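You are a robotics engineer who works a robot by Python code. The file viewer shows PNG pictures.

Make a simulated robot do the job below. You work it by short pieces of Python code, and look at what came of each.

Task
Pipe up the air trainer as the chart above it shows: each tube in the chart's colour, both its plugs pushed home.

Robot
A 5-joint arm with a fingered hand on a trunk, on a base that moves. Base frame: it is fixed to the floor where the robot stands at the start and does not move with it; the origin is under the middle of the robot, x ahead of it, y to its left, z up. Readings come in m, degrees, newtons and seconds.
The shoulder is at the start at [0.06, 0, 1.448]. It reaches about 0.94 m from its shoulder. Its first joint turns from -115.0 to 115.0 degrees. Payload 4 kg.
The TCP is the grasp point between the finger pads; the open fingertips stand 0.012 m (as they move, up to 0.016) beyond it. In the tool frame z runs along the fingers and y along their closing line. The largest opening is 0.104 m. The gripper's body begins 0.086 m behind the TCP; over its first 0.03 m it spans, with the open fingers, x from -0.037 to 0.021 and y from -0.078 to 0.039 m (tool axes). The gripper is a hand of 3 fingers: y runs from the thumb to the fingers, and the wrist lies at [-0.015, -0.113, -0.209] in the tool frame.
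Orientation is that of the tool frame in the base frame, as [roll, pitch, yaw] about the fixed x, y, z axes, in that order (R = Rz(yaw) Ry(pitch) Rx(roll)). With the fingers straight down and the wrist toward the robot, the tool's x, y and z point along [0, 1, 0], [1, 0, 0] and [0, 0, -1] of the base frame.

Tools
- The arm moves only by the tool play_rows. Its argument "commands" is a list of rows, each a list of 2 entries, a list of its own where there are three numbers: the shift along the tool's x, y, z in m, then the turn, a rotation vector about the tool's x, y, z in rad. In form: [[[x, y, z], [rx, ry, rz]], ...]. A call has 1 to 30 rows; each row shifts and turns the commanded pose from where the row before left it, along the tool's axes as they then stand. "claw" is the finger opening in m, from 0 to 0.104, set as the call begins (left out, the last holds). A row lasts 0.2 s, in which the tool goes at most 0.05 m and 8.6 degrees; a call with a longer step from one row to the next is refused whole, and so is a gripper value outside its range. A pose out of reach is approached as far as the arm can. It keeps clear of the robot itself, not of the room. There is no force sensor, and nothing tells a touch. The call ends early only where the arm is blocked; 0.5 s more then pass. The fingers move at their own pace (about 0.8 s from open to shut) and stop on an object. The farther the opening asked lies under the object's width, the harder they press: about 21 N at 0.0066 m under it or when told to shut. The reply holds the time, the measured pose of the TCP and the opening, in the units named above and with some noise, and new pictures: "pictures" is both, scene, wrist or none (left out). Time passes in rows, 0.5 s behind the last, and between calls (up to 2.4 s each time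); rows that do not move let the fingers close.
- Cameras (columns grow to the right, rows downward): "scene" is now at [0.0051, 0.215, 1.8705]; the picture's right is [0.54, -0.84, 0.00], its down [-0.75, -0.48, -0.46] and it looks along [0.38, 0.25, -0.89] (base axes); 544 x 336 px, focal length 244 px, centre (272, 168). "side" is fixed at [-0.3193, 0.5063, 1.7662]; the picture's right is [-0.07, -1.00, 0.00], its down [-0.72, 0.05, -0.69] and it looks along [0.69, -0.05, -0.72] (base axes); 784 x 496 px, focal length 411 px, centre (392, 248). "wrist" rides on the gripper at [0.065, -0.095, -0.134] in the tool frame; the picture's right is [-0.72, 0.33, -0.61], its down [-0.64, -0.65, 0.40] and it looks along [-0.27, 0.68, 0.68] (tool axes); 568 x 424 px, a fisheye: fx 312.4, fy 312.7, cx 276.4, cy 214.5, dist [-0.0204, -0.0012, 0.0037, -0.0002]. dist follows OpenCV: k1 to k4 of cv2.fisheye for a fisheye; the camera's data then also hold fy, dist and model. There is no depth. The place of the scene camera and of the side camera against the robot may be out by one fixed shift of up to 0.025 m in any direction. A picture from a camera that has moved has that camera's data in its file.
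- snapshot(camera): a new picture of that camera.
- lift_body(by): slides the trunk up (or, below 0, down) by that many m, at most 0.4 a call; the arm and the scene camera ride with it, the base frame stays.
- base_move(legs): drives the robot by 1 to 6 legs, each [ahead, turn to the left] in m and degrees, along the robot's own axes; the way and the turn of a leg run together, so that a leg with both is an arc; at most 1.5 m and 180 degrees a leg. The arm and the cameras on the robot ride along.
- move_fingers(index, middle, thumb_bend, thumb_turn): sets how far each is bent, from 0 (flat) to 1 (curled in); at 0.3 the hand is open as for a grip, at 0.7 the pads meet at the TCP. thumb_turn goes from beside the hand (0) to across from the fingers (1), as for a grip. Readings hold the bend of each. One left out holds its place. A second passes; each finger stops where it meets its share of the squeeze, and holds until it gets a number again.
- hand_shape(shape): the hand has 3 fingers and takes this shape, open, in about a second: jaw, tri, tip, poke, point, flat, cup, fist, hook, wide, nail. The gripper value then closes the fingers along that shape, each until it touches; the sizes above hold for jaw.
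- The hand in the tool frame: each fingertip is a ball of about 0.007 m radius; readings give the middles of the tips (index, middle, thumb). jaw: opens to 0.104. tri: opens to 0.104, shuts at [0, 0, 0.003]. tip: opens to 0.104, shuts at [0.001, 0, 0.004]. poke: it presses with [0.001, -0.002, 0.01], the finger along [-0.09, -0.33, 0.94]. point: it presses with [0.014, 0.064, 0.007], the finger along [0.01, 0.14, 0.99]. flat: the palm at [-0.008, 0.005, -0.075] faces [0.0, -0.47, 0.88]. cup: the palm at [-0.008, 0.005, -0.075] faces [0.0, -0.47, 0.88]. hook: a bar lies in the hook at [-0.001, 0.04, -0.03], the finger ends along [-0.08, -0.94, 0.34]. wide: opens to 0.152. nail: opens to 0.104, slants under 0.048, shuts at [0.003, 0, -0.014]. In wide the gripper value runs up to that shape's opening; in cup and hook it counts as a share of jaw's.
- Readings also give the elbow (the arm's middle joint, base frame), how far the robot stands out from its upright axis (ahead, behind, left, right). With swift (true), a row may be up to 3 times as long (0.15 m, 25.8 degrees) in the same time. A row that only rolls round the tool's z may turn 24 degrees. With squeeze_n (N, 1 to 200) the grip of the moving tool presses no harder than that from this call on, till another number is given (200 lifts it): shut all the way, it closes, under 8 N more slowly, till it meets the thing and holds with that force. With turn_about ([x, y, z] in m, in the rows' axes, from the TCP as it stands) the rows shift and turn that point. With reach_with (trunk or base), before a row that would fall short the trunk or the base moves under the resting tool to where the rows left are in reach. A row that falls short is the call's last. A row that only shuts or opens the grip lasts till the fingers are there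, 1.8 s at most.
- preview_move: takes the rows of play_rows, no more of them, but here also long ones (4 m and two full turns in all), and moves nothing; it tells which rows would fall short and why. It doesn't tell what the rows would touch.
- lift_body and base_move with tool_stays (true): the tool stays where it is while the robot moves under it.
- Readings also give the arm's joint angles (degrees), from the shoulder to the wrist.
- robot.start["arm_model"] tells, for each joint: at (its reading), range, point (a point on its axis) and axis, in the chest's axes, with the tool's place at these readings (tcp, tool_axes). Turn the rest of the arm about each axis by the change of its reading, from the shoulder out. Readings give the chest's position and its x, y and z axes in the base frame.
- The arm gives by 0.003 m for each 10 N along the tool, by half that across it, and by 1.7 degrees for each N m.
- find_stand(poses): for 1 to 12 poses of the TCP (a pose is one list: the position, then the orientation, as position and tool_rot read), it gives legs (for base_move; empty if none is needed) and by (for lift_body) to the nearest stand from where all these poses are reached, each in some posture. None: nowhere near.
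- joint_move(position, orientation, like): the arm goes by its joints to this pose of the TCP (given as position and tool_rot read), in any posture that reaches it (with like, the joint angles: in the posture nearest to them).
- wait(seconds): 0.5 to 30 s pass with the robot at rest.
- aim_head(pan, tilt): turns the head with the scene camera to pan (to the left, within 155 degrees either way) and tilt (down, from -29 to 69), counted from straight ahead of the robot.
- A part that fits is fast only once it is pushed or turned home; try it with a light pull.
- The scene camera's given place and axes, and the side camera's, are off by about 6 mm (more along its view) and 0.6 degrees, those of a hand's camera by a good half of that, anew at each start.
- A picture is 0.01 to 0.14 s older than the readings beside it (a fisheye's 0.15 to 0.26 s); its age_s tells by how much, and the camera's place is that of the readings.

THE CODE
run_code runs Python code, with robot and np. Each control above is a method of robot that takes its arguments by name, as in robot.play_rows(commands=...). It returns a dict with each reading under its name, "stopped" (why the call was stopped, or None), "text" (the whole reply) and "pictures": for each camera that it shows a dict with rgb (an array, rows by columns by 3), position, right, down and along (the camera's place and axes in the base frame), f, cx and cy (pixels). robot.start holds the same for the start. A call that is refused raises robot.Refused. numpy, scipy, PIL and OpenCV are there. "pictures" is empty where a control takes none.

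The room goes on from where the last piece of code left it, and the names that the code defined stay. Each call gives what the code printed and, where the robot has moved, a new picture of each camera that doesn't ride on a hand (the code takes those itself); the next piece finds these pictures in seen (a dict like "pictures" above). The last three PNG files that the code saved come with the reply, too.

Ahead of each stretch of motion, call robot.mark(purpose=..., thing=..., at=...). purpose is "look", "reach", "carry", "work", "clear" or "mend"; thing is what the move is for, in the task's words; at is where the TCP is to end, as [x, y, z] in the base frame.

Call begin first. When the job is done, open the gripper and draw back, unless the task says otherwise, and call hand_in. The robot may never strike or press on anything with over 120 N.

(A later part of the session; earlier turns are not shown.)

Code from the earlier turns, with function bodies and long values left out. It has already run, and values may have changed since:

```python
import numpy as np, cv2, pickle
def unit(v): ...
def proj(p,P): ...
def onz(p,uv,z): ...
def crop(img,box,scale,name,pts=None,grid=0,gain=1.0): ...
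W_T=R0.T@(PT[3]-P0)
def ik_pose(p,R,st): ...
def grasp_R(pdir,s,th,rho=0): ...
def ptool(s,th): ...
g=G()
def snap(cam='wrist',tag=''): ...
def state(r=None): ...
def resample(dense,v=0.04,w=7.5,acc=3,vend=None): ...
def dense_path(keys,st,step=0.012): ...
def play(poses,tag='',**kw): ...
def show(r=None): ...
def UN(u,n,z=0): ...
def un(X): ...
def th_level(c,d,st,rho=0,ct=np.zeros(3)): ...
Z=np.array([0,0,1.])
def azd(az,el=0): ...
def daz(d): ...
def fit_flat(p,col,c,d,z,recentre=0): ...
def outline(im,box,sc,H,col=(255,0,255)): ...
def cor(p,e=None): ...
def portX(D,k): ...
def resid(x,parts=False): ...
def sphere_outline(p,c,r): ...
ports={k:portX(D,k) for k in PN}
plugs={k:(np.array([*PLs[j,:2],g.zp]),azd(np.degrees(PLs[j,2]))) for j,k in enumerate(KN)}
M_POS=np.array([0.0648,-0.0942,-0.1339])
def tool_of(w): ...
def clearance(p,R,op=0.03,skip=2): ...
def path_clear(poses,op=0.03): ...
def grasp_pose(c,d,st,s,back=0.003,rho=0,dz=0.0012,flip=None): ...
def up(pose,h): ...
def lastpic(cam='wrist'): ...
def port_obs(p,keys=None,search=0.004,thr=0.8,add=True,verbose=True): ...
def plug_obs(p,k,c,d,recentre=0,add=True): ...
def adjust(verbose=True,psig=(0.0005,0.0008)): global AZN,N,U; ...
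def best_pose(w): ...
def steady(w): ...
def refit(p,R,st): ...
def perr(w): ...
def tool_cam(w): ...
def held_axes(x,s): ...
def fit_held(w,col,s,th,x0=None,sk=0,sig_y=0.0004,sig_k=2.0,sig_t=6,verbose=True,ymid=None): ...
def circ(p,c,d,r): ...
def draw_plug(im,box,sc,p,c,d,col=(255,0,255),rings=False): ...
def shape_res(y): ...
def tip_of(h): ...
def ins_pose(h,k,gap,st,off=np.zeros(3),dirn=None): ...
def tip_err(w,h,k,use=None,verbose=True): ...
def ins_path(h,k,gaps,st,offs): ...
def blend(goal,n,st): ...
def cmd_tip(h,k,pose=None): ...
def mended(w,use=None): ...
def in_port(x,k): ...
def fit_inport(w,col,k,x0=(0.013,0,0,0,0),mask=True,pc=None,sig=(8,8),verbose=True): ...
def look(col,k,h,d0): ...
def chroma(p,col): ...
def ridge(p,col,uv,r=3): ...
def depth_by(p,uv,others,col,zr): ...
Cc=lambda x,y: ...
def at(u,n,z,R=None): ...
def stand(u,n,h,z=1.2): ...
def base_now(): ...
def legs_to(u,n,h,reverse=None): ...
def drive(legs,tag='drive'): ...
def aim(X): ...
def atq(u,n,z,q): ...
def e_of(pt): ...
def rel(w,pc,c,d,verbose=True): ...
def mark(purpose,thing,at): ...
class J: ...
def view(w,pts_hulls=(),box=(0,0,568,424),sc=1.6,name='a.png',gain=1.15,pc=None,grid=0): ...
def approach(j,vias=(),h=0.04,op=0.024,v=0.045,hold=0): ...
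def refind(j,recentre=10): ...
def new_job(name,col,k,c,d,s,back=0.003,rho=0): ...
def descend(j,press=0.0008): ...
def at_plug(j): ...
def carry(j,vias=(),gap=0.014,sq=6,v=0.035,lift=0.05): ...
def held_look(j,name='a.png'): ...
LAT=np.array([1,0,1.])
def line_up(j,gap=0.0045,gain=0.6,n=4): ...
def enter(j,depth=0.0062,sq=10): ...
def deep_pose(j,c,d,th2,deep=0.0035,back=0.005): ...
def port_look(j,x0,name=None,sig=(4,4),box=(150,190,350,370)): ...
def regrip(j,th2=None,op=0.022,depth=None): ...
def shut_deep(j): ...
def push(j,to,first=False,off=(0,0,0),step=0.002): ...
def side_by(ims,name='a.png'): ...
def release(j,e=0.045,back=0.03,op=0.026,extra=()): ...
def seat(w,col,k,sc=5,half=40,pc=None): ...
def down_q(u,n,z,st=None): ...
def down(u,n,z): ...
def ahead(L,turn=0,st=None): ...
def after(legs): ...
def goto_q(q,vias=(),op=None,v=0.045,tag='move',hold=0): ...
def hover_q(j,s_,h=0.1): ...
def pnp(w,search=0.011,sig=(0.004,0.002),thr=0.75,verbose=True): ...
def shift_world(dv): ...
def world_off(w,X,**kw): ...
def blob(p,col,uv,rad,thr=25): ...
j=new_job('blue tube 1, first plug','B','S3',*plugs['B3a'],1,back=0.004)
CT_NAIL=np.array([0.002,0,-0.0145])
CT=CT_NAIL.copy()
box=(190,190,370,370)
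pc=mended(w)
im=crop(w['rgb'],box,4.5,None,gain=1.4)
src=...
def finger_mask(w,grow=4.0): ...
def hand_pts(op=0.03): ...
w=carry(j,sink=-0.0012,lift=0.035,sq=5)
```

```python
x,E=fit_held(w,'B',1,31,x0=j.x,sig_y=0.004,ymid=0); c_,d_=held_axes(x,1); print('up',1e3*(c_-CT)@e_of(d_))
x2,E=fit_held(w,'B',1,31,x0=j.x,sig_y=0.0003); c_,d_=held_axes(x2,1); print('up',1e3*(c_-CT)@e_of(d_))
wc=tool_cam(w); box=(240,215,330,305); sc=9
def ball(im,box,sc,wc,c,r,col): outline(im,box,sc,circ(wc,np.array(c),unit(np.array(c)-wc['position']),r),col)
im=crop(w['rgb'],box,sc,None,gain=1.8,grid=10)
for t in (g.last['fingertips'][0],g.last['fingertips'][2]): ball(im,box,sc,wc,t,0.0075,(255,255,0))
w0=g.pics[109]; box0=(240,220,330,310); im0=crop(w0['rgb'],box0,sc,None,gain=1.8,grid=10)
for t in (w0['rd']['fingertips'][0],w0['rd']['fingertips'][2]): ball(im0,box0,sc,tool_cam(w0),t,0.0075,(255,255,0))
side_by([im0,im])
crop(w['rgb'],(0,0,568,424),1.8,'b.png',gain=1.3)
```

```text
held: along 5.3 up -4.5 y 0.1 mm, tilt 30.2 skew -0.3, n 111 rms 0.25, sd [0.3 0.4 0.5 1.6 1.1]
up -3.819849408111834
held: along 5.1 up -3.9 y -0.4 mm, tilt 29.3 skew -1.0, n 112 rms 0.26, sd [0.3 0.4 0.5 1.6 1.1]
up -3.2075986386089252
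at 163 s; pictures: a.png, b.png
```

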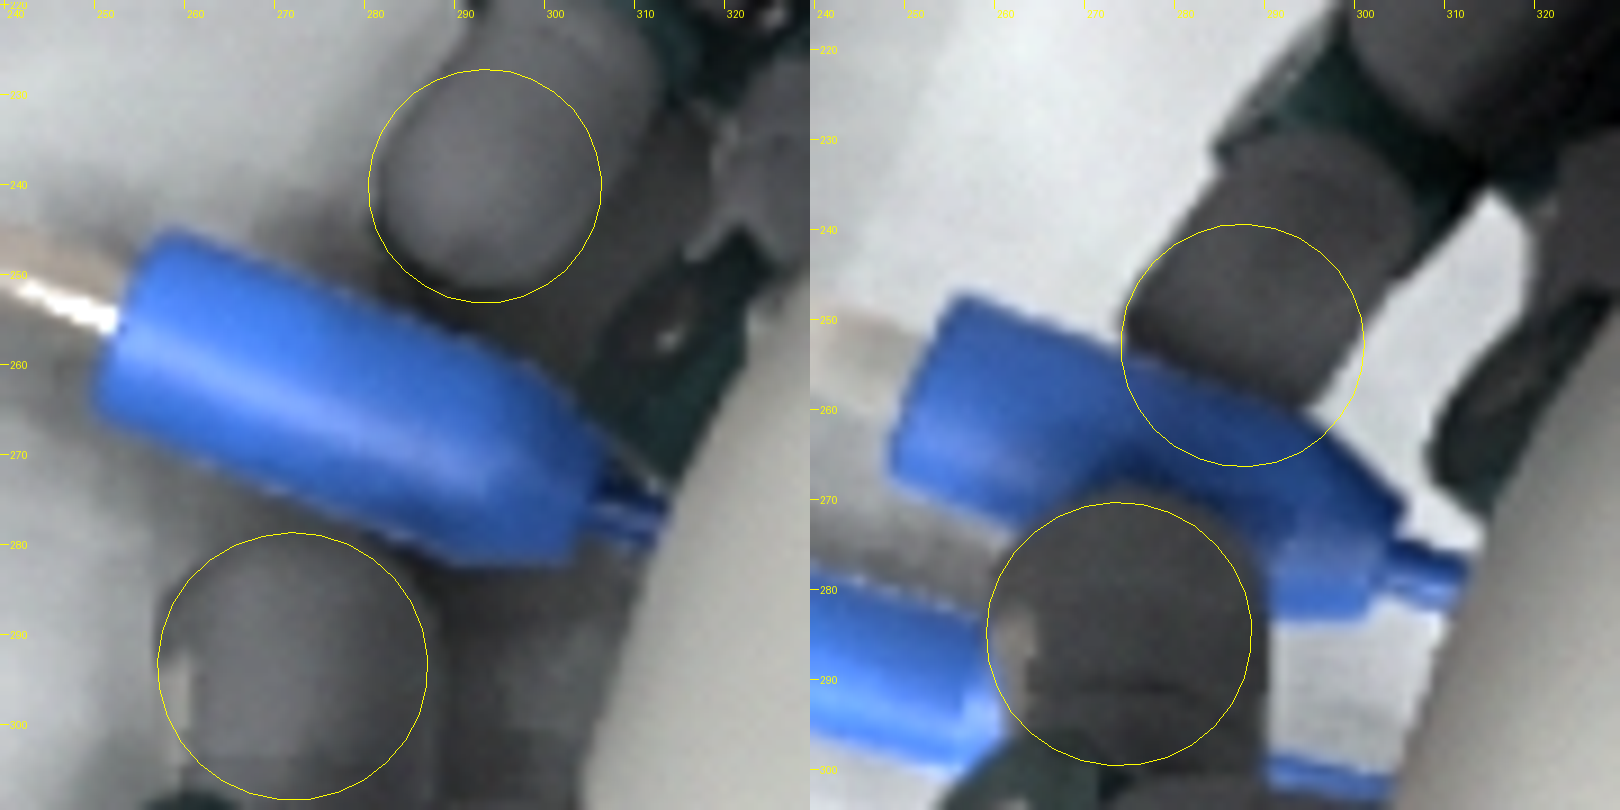

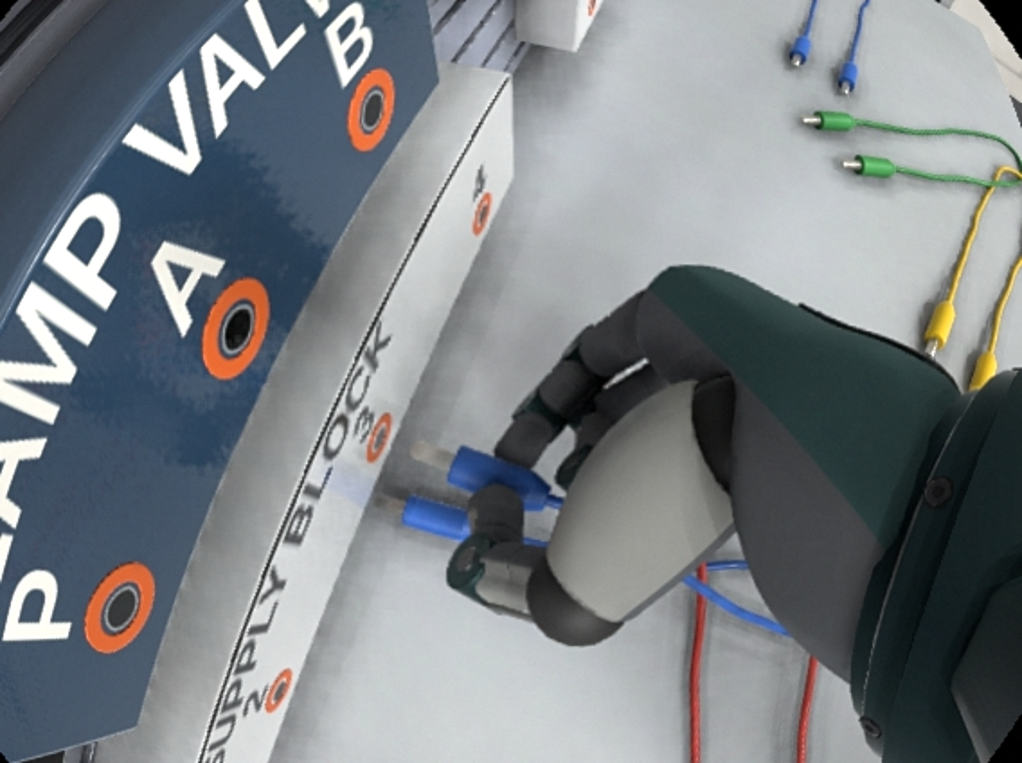

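```python
j.k='VV_P'; st=state(); goal=ins_pose(j.h,j.k,0.014,st); pre=ins_pose(j.h,j.k,0.05,st)
q0=ik_pose(*g.cmd,st)[0]; q1=ik_pose(*goal,st)[0]; print(np.round(q1))
mark('carry',j.name+' to vacuum valve P',goal[0])
keys=[g.cmd,atq(-0.05,0.675,0.86,q0+0.25*(q1-q0)),atq(0.04,0.655,0.91,q0+0.7*(q1-q0)),pre,goal]
poses=resample(dense_path(keys,st),v=0.03,w=8,acc=4,vend=6); print(len(poses),path_clear(poses,0.012))
play(poses+[poses[-1]],'before '+j.k,pictures='none'); show(); w=held_look(j)
sd=snap('side'); sc=snap('scene')
side_by([crop(sd['rgb'],(330,200,460,330),4.6,None,grid=10,gain=1.3).resize((600,600)),crop(sc['rgb'],(250,105,350,205),6,None,grid=10,gain=1.3)],'b.png')
```

```text
[-30.  72.  48.  28.  65.]
13 min clearance table 0.046 panel 0.029
t 166.1 tcp unz [0.0798 0.7199 0.9242] err mm (u,n,z) [ 0.5 -1.   0. ] rot err [-0.2  -0.19 -0.03] w 0.0074 q [-30.3  71.6  48.5  28.   64.8] chest [ -0.1867   0.4175 -36.5582   1.1993]
held: along 5.2 up -5.0 y 0.2 mm, tilt 26.4 skew -1.2, n 114 rms 0.28, sd [0.3 0.4 0.5 1.5 1. ]
in tool: along 5.7 up -4.4
pic 111 tip-port mm [  1.9 -13.5   3.3] by readings [  0.  -13.3   2.2] cmd [  0.3 -13.8   1.6] az -0.4 el 4.1 ['VP_IN', 'VP_VAC', 'VV_P'] res 0.15
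at 166 s; pictures: scene, side, a.png, b.png
```

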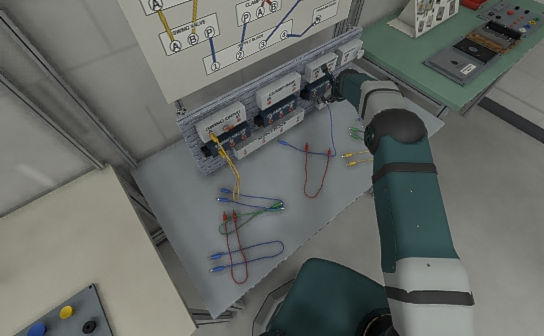

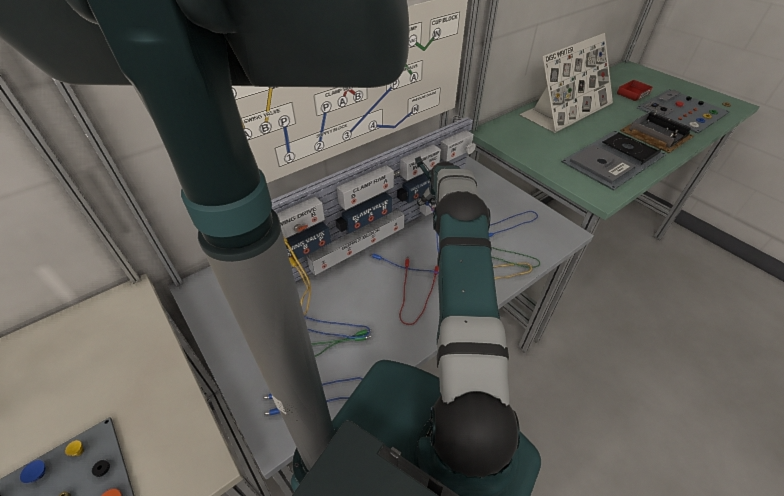

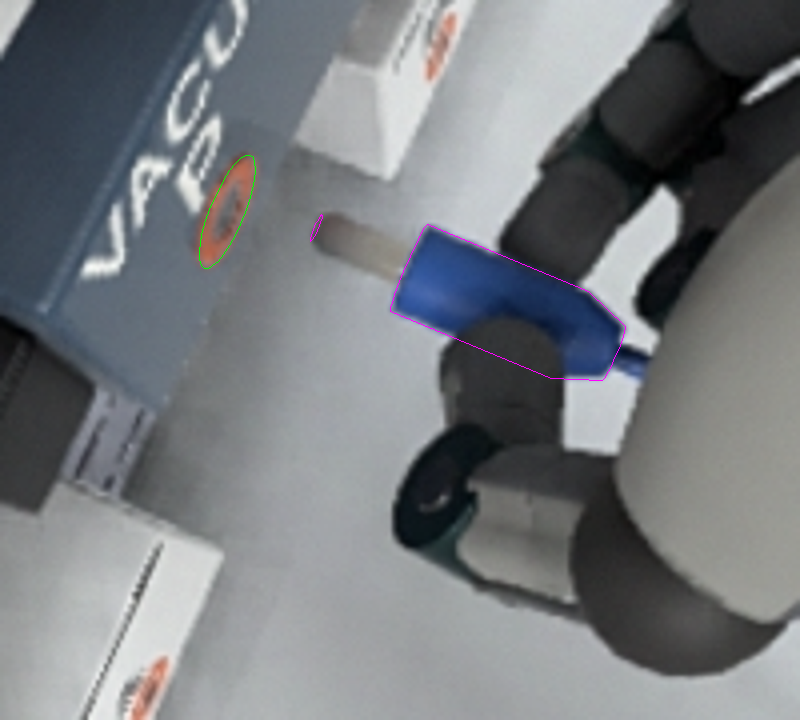

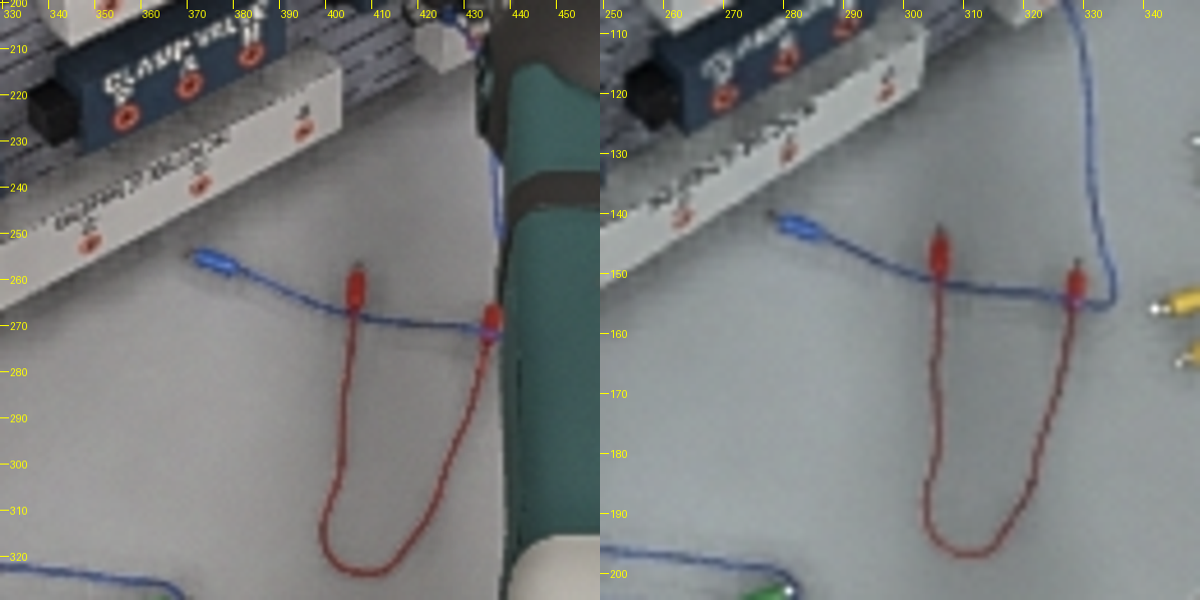

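```python
w=line_up(j,gain=0.8); j.im.save('a.png'); show()
```

```text
held: along 5.2 up -4.9 y 0.0 mm, tilt 24.2 skew -2.1, n 114 rms 0.27, sd [0.3 0.4 0.5 1.3 0.9]
in tool: along 5.7 up -4.2
pic 114 tip-port mm [-1.1 -3.3  1.5] by readings [-2.9 -2.7  0.3] cmd [-1.3 -4.4  0.1] az 0.1 el 2.5 ['VP_IN', 'VP_VAC'] res 0.05
t 167.4 tcp unz [0.0772 0.7305 0.9228] err mm (u,n,z) [-0.3  1.  -0.5] rot err [-0.02 -0.03  0.17] w 0.0074 q [-30.9  78.9  32.3  42.4  64.8] chest [ -0.1866   0.4176 -36.5548   1.1993]
at 168 s; pictures: scene, side, a.png
```

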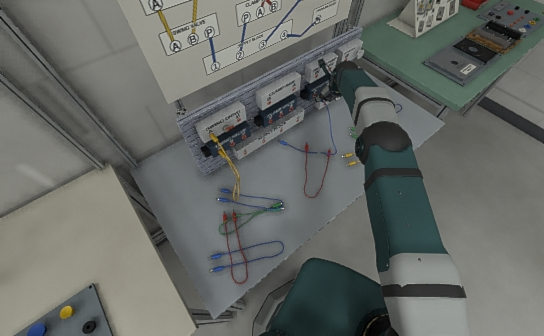

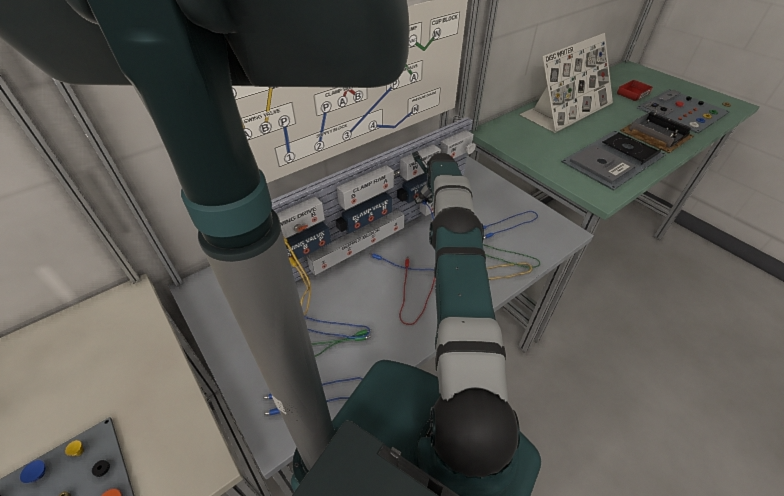

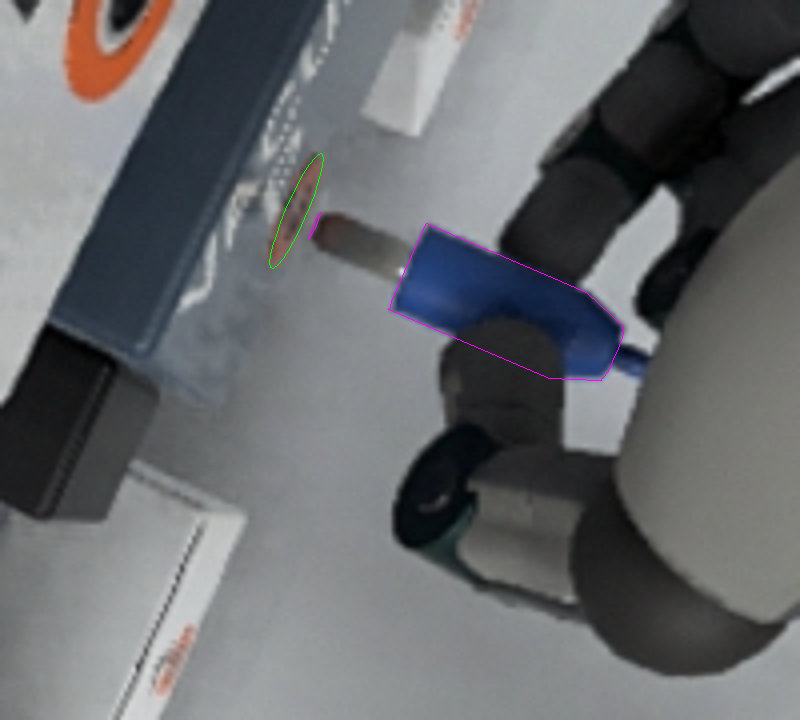

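```python
for i in (110,111,114):
    x,E=fit_held(g.pics[i],'B',1,30,x0=j.x,sig_y=0.0003,ymid=0,sig_k=0.15,sig_t=20); h=held_axes(x,1); tip_err(g.pics[i],h,'VV_P' if i>110 else 'S3')
st=state()
for th in (26,30,34,38,42,46):
    pt=ptool(1,th); hh=(CT+0.0057*pt-0.004*e_of(pt),pt); p,R=ins_pose(hh,'VV_P',-0.016,st); print(th,clearance(p,R,0.012),'cam',un(p+R@M_POS),np.round(ik_pose(p,R,st)[0]))
sd=g.pics[112]; crop(sd['rgb'],(380,130,480,230),8,'a.png',gain=1.5,grid=10)
sd=snap('side'); crop(sd['rgb'],(380,130,480,230),8,'a.png',gain=1.5,grid=10)
```

```text
held: along 5.3 up -4.4 y 0.1 mm, tilt 30.7 skew -0.0, n 110 rms 0.25, sd [0.2 0.2 0.3 0.5 0.1]
pic 110 tip-port mm [  1.3 -11.5   1.2] by readings [  0.1 -10.8  -0.1] cmd [ -0.2 -11.2  -0.6] az -0.7 el 1.7 ['CV_P', 'CV_A', 'CV_B', 'S2', 'S3', 'S4'] res 0.15
held: along 5.2 up -5.1 y 0.4 mm, tilt 28.0 skew -0.0, n 113 rms 0.27, sd [0.2 0.3 0.4 0.5 0.2]
pic 111 tip-port mm [  2.2 -13.6   2.2] by readings [  0.3 -13.3   1.1] cmd [  0.6 -13.8   0.4] az -0.9 el 2.3 ['VP_IN', 'VP_VAC', 'VV_P'] res 0.15
held: along 5.2 up -5.5 y 0.7 mm, tilt 27.1 skew -0.0, n 113 rms 0.29, sd [0.2 0.3 0.4 0.5 0.2]
pic 114 tip-port mm [-0.5 -3.5 -1.2] by readings [-2.3 -2.9 -2.4] cmd [-0.7 -4.6 -2.6] az -0.7 el -1.0 ['VP_IN', 'VP_VAC'] res 0.05
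Traceback (most recent call last):
  File "code106", line 5, in <module>
    pt=ptool(1,th); hh=(CT+0.0057*pt-0.004*e_of(pt),pt); p,R=ins_pose(hh,'VV_P',-0.016,st); print(th,clearance(p,R,0.012),'cam',un(p+R@M_POS),np.round(ik_pose(p,R,st)[0]))
                                                             ~~~~~~~~^^^^^^^^^^^^^^^^^^^^^
RuntimeError: port out of reach
at 168 s; pictures: none, as the robot has not moved
```

```python
for th in (28,30,34,38,42,46):
    pt=ptool(1,th); hh=(CT+0.0057*pt-0.004*e_of(pt),pt)
    for dp in (0.004,0.015,0.023):
        try: p,R=ins_pose(hh,'VV_P',-dp,st); print(th,dp,np.array(clearance(p,R,0.012)),'cam',un(p+R@M_POS),np.round(ik_pose(p,R,st)[0]))
        except Exception as e: print(th,dp,e)
sd=snap('side'); sc=snap('scene'); side_by([crop(sd['rgb'],(380,130,480,230),7,None,gain=1.5,grid=10),crop(sc['rgb'],(290,45,370,125),8.75,None,gain=1.5,grid=10)])
```

```text
28 0.004 [ 0.143  2.     0.006 19.   ] cam [0.0451 0.7327 1.097 ] [-31.  79.  33.  39.  65.]
28 0.015 [ 0.143  2.    -0.005 19.   ] cam [0.0461 0.7437 1.0972] [-32.  85.  21.  45.  65.]
28 0.023 port out of reach
30 0.004 [ 0.143  2.     0.01  19.   ] cam [0.0422 0.728  1.0962] [-31.  76.  39.  34.  66.]
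30 0.015 [ 0.143  2.    -0.001 19.   ] cam [0.0433 0.739  1.0965] [-32.  80.  31.  38.  66.]
30 0.023 [ 0.143  2.    -0.008 19.   ] cam [0.0441 0.747  1.0966] [-32.  85.  21.  43.  67.]
34 0.004 [ 0.144  2.     0.02  19.   ] cam [0.0365 0.7186 1.0941] [-31.  73.  47.  25.  67.]
34 0.015 [ 0.144  2.     0.009 19.   ] cam [0.0377 0.7296 1.0944] [-32.  76.  41.  28.  68.]
34 0.023 [ 0.144  2.     0.001 19.   ] cam [0.0386 0.7376 1.0947] [-32.  78.  36.  31.  68.]
38 0.004 [0.145 2.    0.023 3.   ] cam [0.0307 0.7093 1.0911] [-31.  71.  53.  17.  69.]
38 0.015 [0.145 2.    0.012 3.   ] cam [0.0321 0.7203 1.0916] [-32.  73.  48.  19.  69.]
38 0.023 [0.144 2.    0.004 3.   ] cam [0.0332 0.7283 1.0919] [-32.  75.  44.  22.  70.]
42 0.004 [0.146 2.    0.023 3.   ] cam [0.025  0.7001 1.0874] [-31.  70.  58.   9.  70.]
42 0.015 [0.145 2.    0.012 3.   ] cam [0.0266 0.7111 1.088 ] [-32.  72.  53.  12.  71.]
42 0.023 [0.145 2.    0.004 3.   ] cam [0.0277 0.7191 1.0884] [-32.  73.  50.  14.  71.]
46 0.004 [0.146 6.    0.024 3.   ] cam [0.0193 0.6911 1.0828] [-31.  69.  61.   2.  71.]
46 0.015 [0.145 6.    0.013 3.   ] cam [0.0211 0.7021 1.0835] [-32.  71.  58.   4.  72.]
46 0.023 [0.145 6.    0.005 3.   ] cam [0.0224 0.7101 1.0841] [-32.  72.  55.   6.  73.]
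at 168 s; pictures: a.png
```

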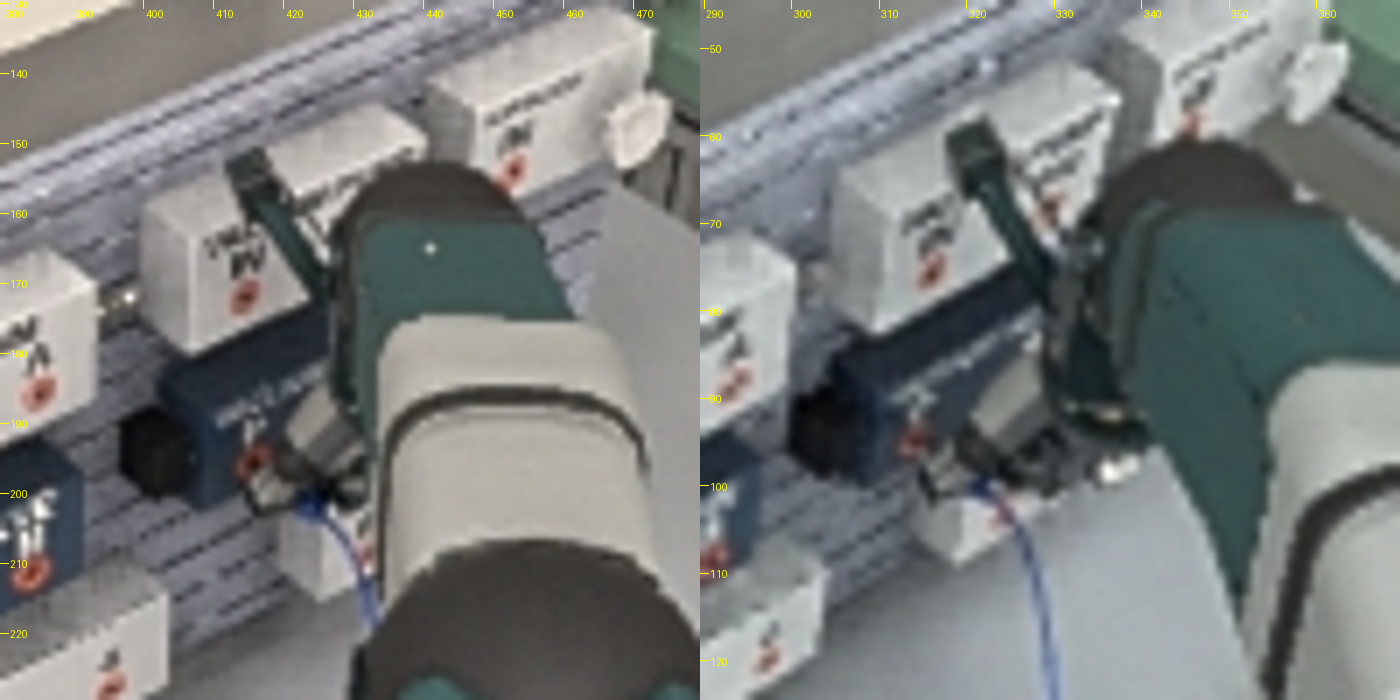

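```python
w=g.pics[114]; j.x,E=fit_held(w,'B',1,27,x0=j.x,sig_y=0.0003,ymid=0,sig_k=0.8,sig_t=20); j.h=held_axes(j.x,1); j.e=tip_err(w,j.h,j.k)
st=state(); j.off=(cmd_tip(j.h,j.k)-j.e)*LAT; print(j.off); im0=j.im; j.h0=j.h
gaps=[0.003,0.0012,-0.0008,-0.0025,-0.0038,-0.0038]
play(ins_path(j.h,j.k,gaps,st,[j.off]*len(gaps)),'enter '+j.k,pictures='none'); show()
w=held_look(j,None); side_by([im0.resize((640,576)),j.im.resize((640,576))])
```

```text
held: along 5.2 up -5.3 y 0.5 mm, tilt 26.1 skew -0.7, n 112 rms 0.28, sd [0.3 0.4 0.5 1.3 0.9]
pic 114 tip-port mm [-0.7 -3.5 -0.3] by readings [-2.5 -2.8 -1.5] cmd [-0.9 -4.5 -1.7] az -0.4 el 0.2 ['VP_IN', 'VP_VAC'] res 0.05
[-0.0002 -0.     -0.0013]
t 169.1 tcp unz [0.0794 0.7384 0.9224] err mm (u,n,z) [ 1.   0.7 -1.3] rot err [ 0.08 -0.15 -0.05] w 0.0073 q [-31.1  83.9  22.4  47.3  64.7] chest [ -0.1869   0.4174 -36.5708   1.1993]
held: along 4.7 up -4.8 y 0.3 mm, tilt 32.6 skew 0.2, n 113 rms 0.29, sd [0.3 0.3 0.4 1.7 1.2]
in tool: along 5.1 up -4.1
pic 117 tip-port mm [ 0.7  4.2 -3.3] by readings [-1.1  3.3 -4. ] cmd [-1.1  2.6 -4.1] az 1.6 el -6.2 ['VP_IN'] res 0.02
at 169 s; pictures: scene, side, a.png
```

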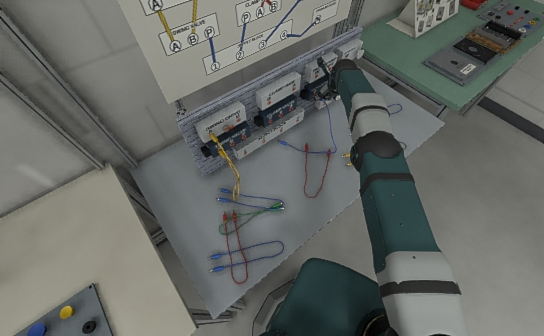

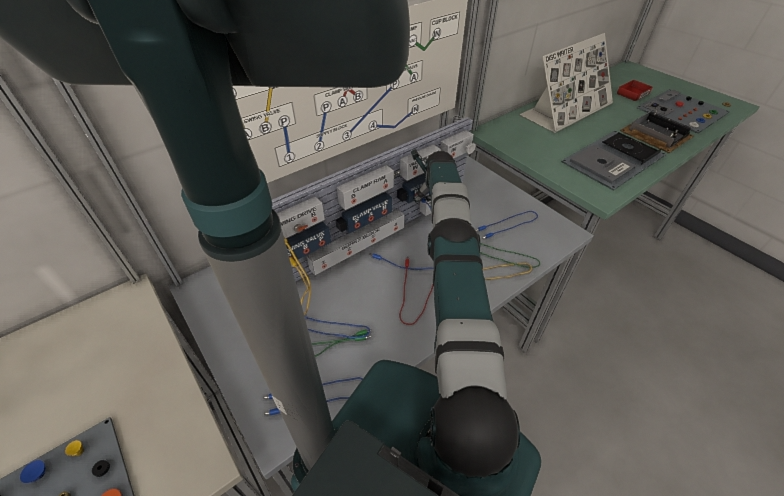

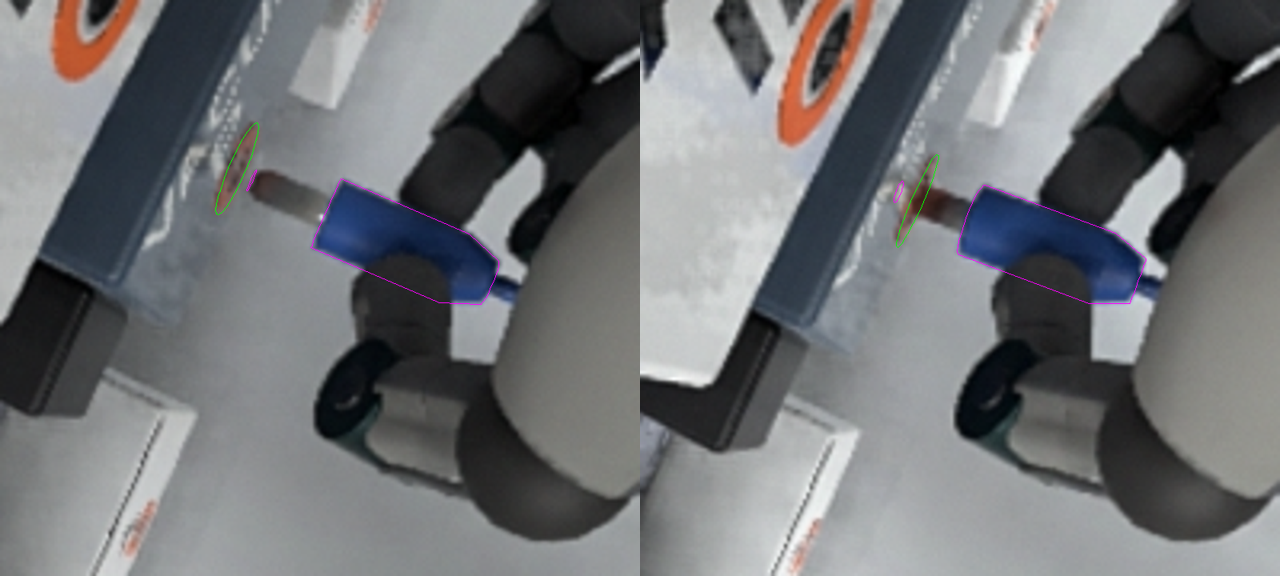

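```python
for i in (117,):
    w=g.pics[i]; pc=mended(w)
    xi,pc,E=fit_inport(w,'B','VV_P',(0.004,0,-4,0,0),pc=pc,sig=(8,8)); ct,dt=rel(w,pc,*in_port(xi,'VV_P'))
    pq,obs=pnp(w,search=0.005,thr=0.5,sig=(0.002,0.001)); print(pq['seen'],{k:round(v[2],2) for k,v in obs.items()})
    xi2,_,E=fit_inport(w,'B','VV_P',(0.004,0,-4,0,0),pc=pq,sig=(8,8)); ct2,dt2=rel(w,pq,*in_port(xi2,'VV_P'))
print(g.last['fingertips'])
crop(w['rgb'],(0,0,568,424),1.8,'a.png',gain=1.3,pts=[(*proj(pc,ports[k]),k) for k in ('VV_P','VP_IN','VP_VAC','S4','PG_IN','VV_A','S3','CR_A','CV_B')])
```

```text
pic 117 VV_P depth 4.5 mm az 2.4 el -1.9 off [ 0.4 -0.3] n 112 rms 0.31 sd [0.1 0.3 1.1]
in tool: along 5.1 up -3.6 y -0.2 tilt 28.9 skew -2.2
wrist 117 3 ports; shift unz mm [1.4 0.4 2.3] turn deg [-0.01  0.02  0.01] res 0.21
['VP_IN', 'VP_VAC', 'VV_A'] {'VP_IN': 0.95, 'VP_VAC': 0.86, 'VV_A': 0.56}
pic 117 VV_P depth 3.9 mm az 2.0 el -4.0 off [ 0.1 -0.3] n 114 rms 0.31 sd [0.1 0.3 1.2]
in tool: along 5.1 up -4.1 y 0.2 tilt 30.7 skew -1.0
[[0.0024, 0.0089, -0.0144], [-0.0089, -0.0048, -0.0549], [0.003, -0.0143, -0.0153]]
at 169 s; pictures: a.png
```

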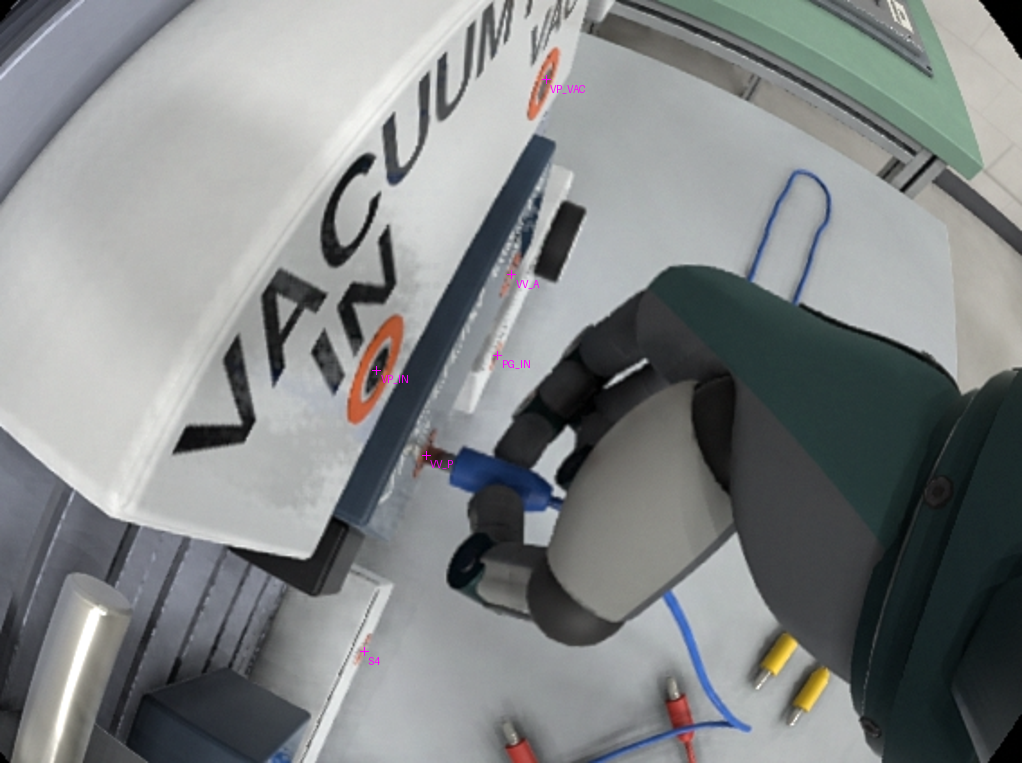

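```python
pt=ptool(1,34); j.h=(CT+0.0051*pt-0.0038*e_of(pt),pt); j.off=np.array([-0.0011,0,-0.0016])
goal=ins_pose(j.h,j.k,-0.0042,st,UN(*j.off)); mark('work','push '+j.name+' home in vacuum valve P',ins_pose(j.h,j.k,-0.014,st)[0])
play(blend(goal,3,st),'lean '+j.k,pictures='none')
play([g.cmd]*2,'shut '+j.k,claw=0.0,squeeze_n=21,pictures='none'); show(); print(g.last['fingertips'])
w=port_look(j,(0.004,0,0,0,0),sig=(8,8)); im1=j.im
robot.snapshot(camera='side'); w=port_look(j,j.xi,sig=(8,8)); side_by([im1,j.im])
```

```text
t 170.8 tcp unz [0.0794 0.741  0.9225] err mm (u,n,z) [ 0.8  0.4 -0.4] rot err [ 0.21  0.14 -0.15] w 0.006 q [-31.3  74.   45.7  25.2  67.5] chest [ -0.1864   0.4176 -36.5628   1.1984]
[[0.0045, 0.008, -0.0135], [-0.0089, -0.0033, -0.0573], [0.0025, -0.0126, -0.0152]]
pic 118 VV_P depth 5.2 mm az 1.0 el 3.5 off [-0.  -0.3] n 110 rms 0.28 sd [0.1 0.4 1.2]
in tool: along 4.6 up -4.4 y 0.5 tilt 31.1 skew -2.2
pic 119 VV_P depth 5.1 mm az 1.0 el 3.2 off [-0.1 -0.4] n 109 rms 0.29 sd [0.1 0.4 1.3]
in tool: along 4.5 up -4.3 y 0.5 tilt 31.4 skew -2.1
at 171 s; pictures: scene, side, a.png
```

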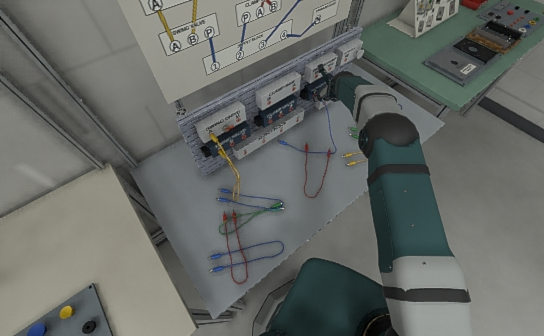

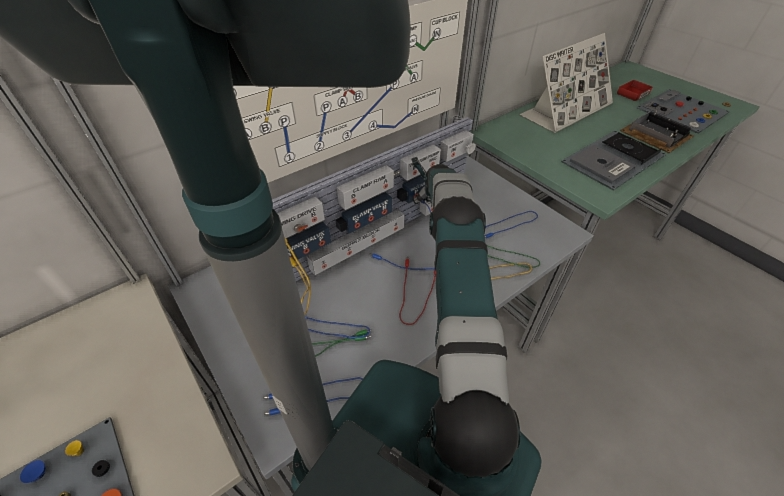

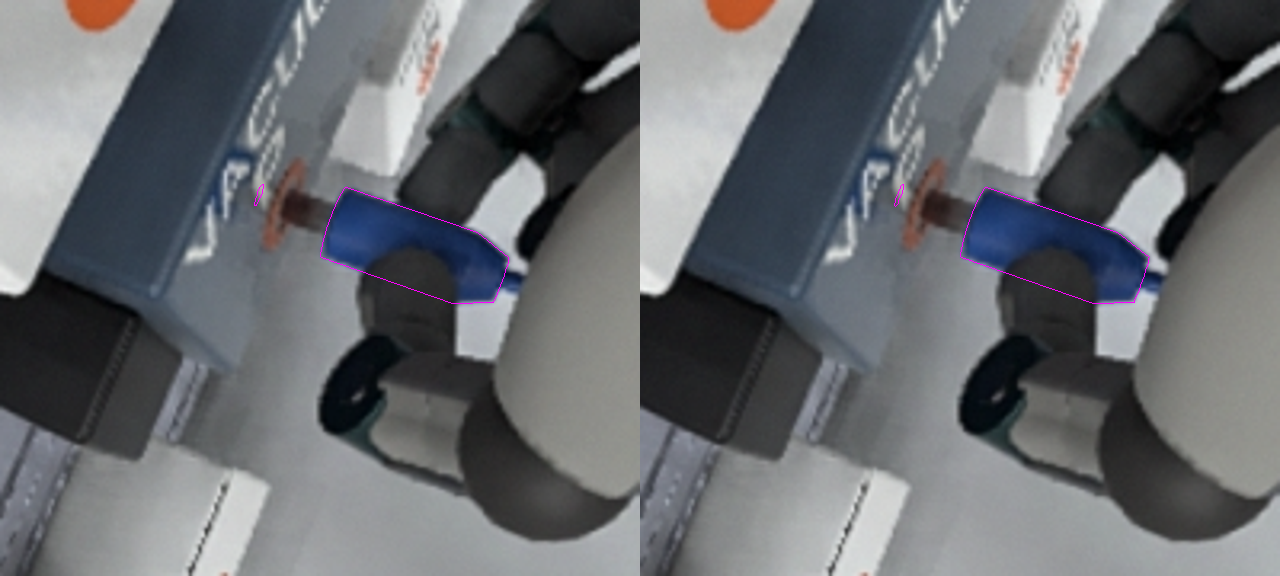

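```python
j.off=np.array([-0.0011,0,-0.001])
w=push(j,0.016,off=j.off); show(); print(g.last['fingertips']); j.im.save('a.png')
```

```text
pic 120 VV_P depth 10.4 mm az 2.4 el 3.5 off [ 0.5 -0.2] n 110 rms 0.29 sd [0.1 0.4 1.2]
in tool: along 3.4 up -4.4 y 0.4 tilt 31.8 skew -3.6
pic 120 tip-port mm [ 1.  12.  -0.4] by readings [-0.4 12.4 -1.3] cmd [-1.1 16.  -1. ] az -0.3 el 0.2 ['VP_IN', 'VP_VAC'] res 0.03
t 172.5 tcp unz [0.0793 0.7495 0.9223] err mm (u,n,z) [ 0.8 -2.8 -1.2] rot err [ 0.   -0.15 -0.25] w 0.0054 q [-31.6  75.6  42.2  27.2  68. ] chest [ -0.1881   0.4166 -36.5914   1.1987]
[[0.0045, 0.008, -0.0135], [-0.0092, -0.002, -0.0579], [0.0015, -0.0122, -0.0155]]
at 173 s; pictures: scene, side, a.png
```

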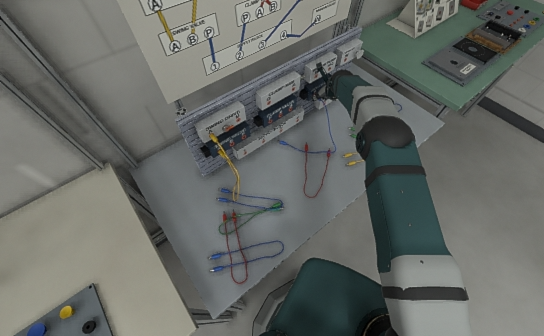

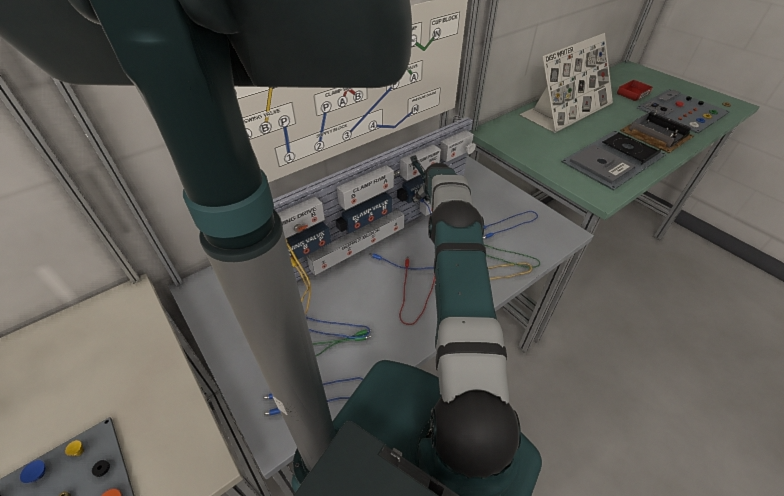

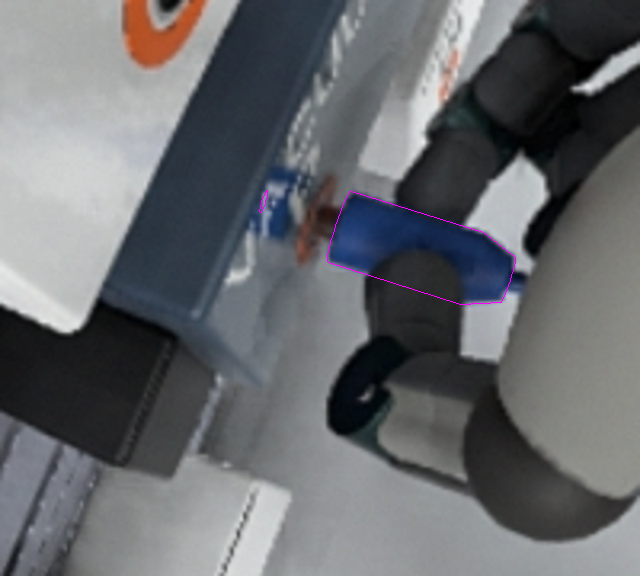

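```python
w=push(j,0.0235,off=j.off); show(); print(g.last['fingertips']); j.im.save('a.png')
```

```text
pic 121 VV_P depth 13.9 mm az 1.6 el 2.7 off [ 0.5 -0. ] n 102 rms 0.49 sd [0.2 0.7 1.8]
in tool: along 1.5 up -4.4 y 0.1 tilt 32.2 skew -2.7
pic 121 tip-port mm [ 1.1 17.3  0. ] by readings [-0.1 17.5 -1. ] cmd [-1.1 23.5 -1. ] az -0.3 el 0.1 ['VP_IN', 'VP_VAC'] res 0.10
t 173.6 tcp unz [0.0794 0.7527 0.9229] err mm (u,n,z) [ 0.9 -7.1 -0.7] rot err [-0.06 -0.05 -0.33] w 0.0059 q [-31.9  77.6  38.2  29.5  68.5] chest [ -0.1878   0.4162 -36.5788   1.2   ]
[[0.0045, 0.008, -0.0135], [-0.0092, -0.002, -0.0579], [0.0015, -0.0122, -0.0155]]
at 174 s; pictures: scene, side, a.png
```

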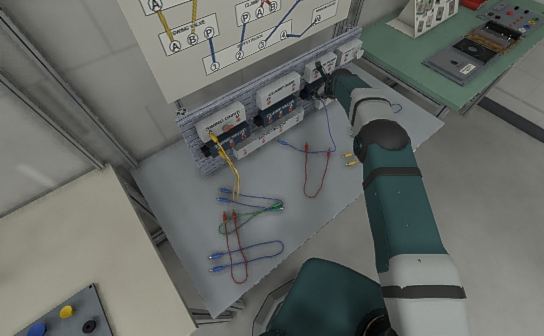

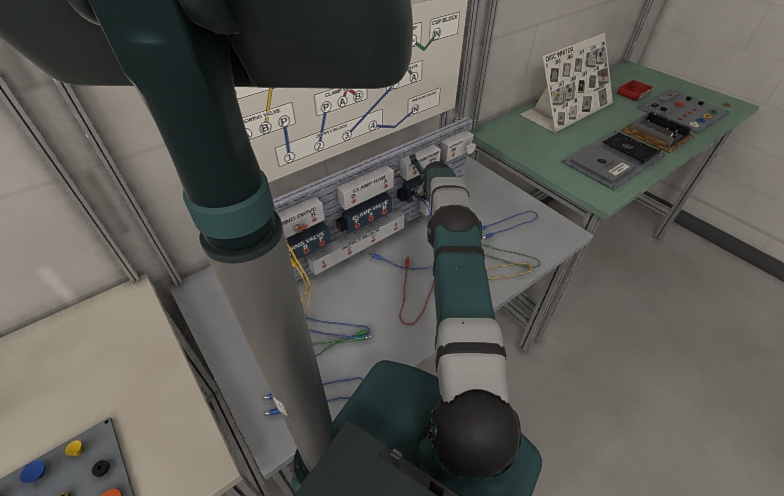

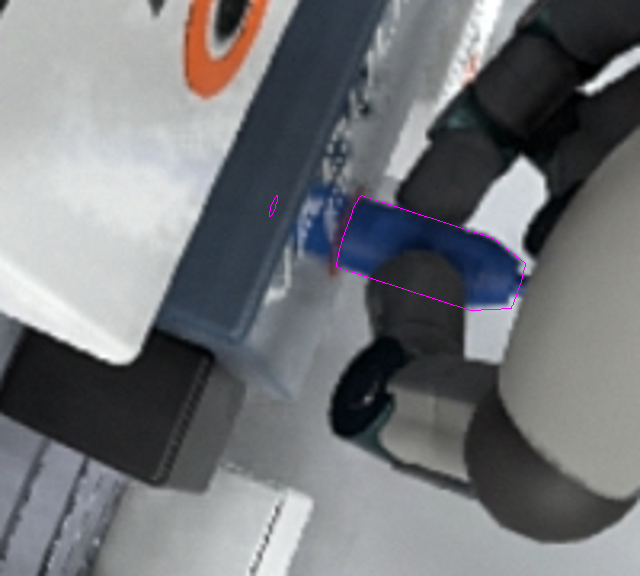

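```python
w=push(j,0.0108,off=j.off,step=0.004); show(); im1=j.im
src='''
def fixed_pic(cam='side'):
    p=snap(cam); q,obs=pnp(p,search=0.02,sig=(0.012,0.01),thr=0.5); return q
def locate(q,col,guess,az,rad=8):
    """guess: pixel, or a point of the map"""
    X=onz(q,guess,g.zp) if len(guess)==2 else guess
    r=fit_flat(q,col,X,azd(az),g.zp,rad)
    if r is None: print(col,'not found'); return None
    print('  ',col,un(r[0]),'az %.1f rms %.2f n %d'%(daz(r[1]),r[3],len(r[2]))); return r[0],r[1]
def over(q,L,pad=45,size=640,name='a.png',gain=1.3):
    uv=np.array([proj(q,c) for c,d in L]); m=(uv.min(0)+uv.max(0))/2; h=(uv.max(0)-uv.min(0)).max()/2+pad; box=[int(x) for x in (*(m-h),*(m-h+int(2*h)))]; sc=size/(box[2]-box[0])
    im=crop(q['rgb'],box,sc,None,gain=gain,grid=10)
    for c,d in L: draw_plug(im,box,sc,q,c,d)
    if name: im.save(name)
    return im
def options(c,d,st=None,back=0.005):
    st=state() if st is None else st; C=c-back*d+Z*0.002
    for s,th,q in th_level(C,d,st,0,CT):
        R=grasp_R(d,s,th); print('  s',s,'tilt %.1f'%th,np.round(q),np.array(clearance(C-R@CT,R,0.024)))
'''
open('lib23.py','w').write(src); exec(src)
q=fixed_pic(); plugs['B3b']=locate(q,'B',(376,257),35); plugs['R2a']=locate(q,'R',(406,262),-45); options(*plugs['B3b'])
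side_by([im1,over(q,[plugs['B3b'],plugs['R2a']],name=None).resize((576,576))])
```

```text
pic 122 VV_P depth 14.3 mm az -0.2 el 5.9 off [ 0.  -0.4] n 96 rms 0.29 sd [0.1 0.6 1.6]
in tool: along 4.9 up -6.3 y 1.0 tilt 28.6 skew -1.9
pic 122 tip-port mm [-0.3 13.9  0.7] by readings [-1.2 13.9  0.6] cmd [-1.1 10.8 -1. ] az -0.3 el 0.2 ['VP_IN', 'VP_VAC'] res 0.04
t 174.9 tcp unz [0.0784 0.7496 0.9237] err mm (u,n,z) [-0.2  2.4  0.2] rot err [ 0.02 -0.12 -0.3 ] w 0.0044 q [-31.5  74.8  43.4  26.7  68. ] chest [ -0.1849   0.4178 -36.4849   1.1994]
side 123 13 ports; shift unz mm [ 4.6 -4.   0.8] turn deg [0.01 0.03 0.06] res 0.05
   B [-0.0939  0.7374  0.7868] az 27.9 rms 0.38 n 26
   R [-0.0329  0.6565  0.7868] az -43.5 rms 0.43 n 24
  s 1 tilt 30.7 [-42.  77.  74. -18.  45.] [0.006 3.    0.005 2.   ]
at 175 s; pictures: scene, side, a.png
```

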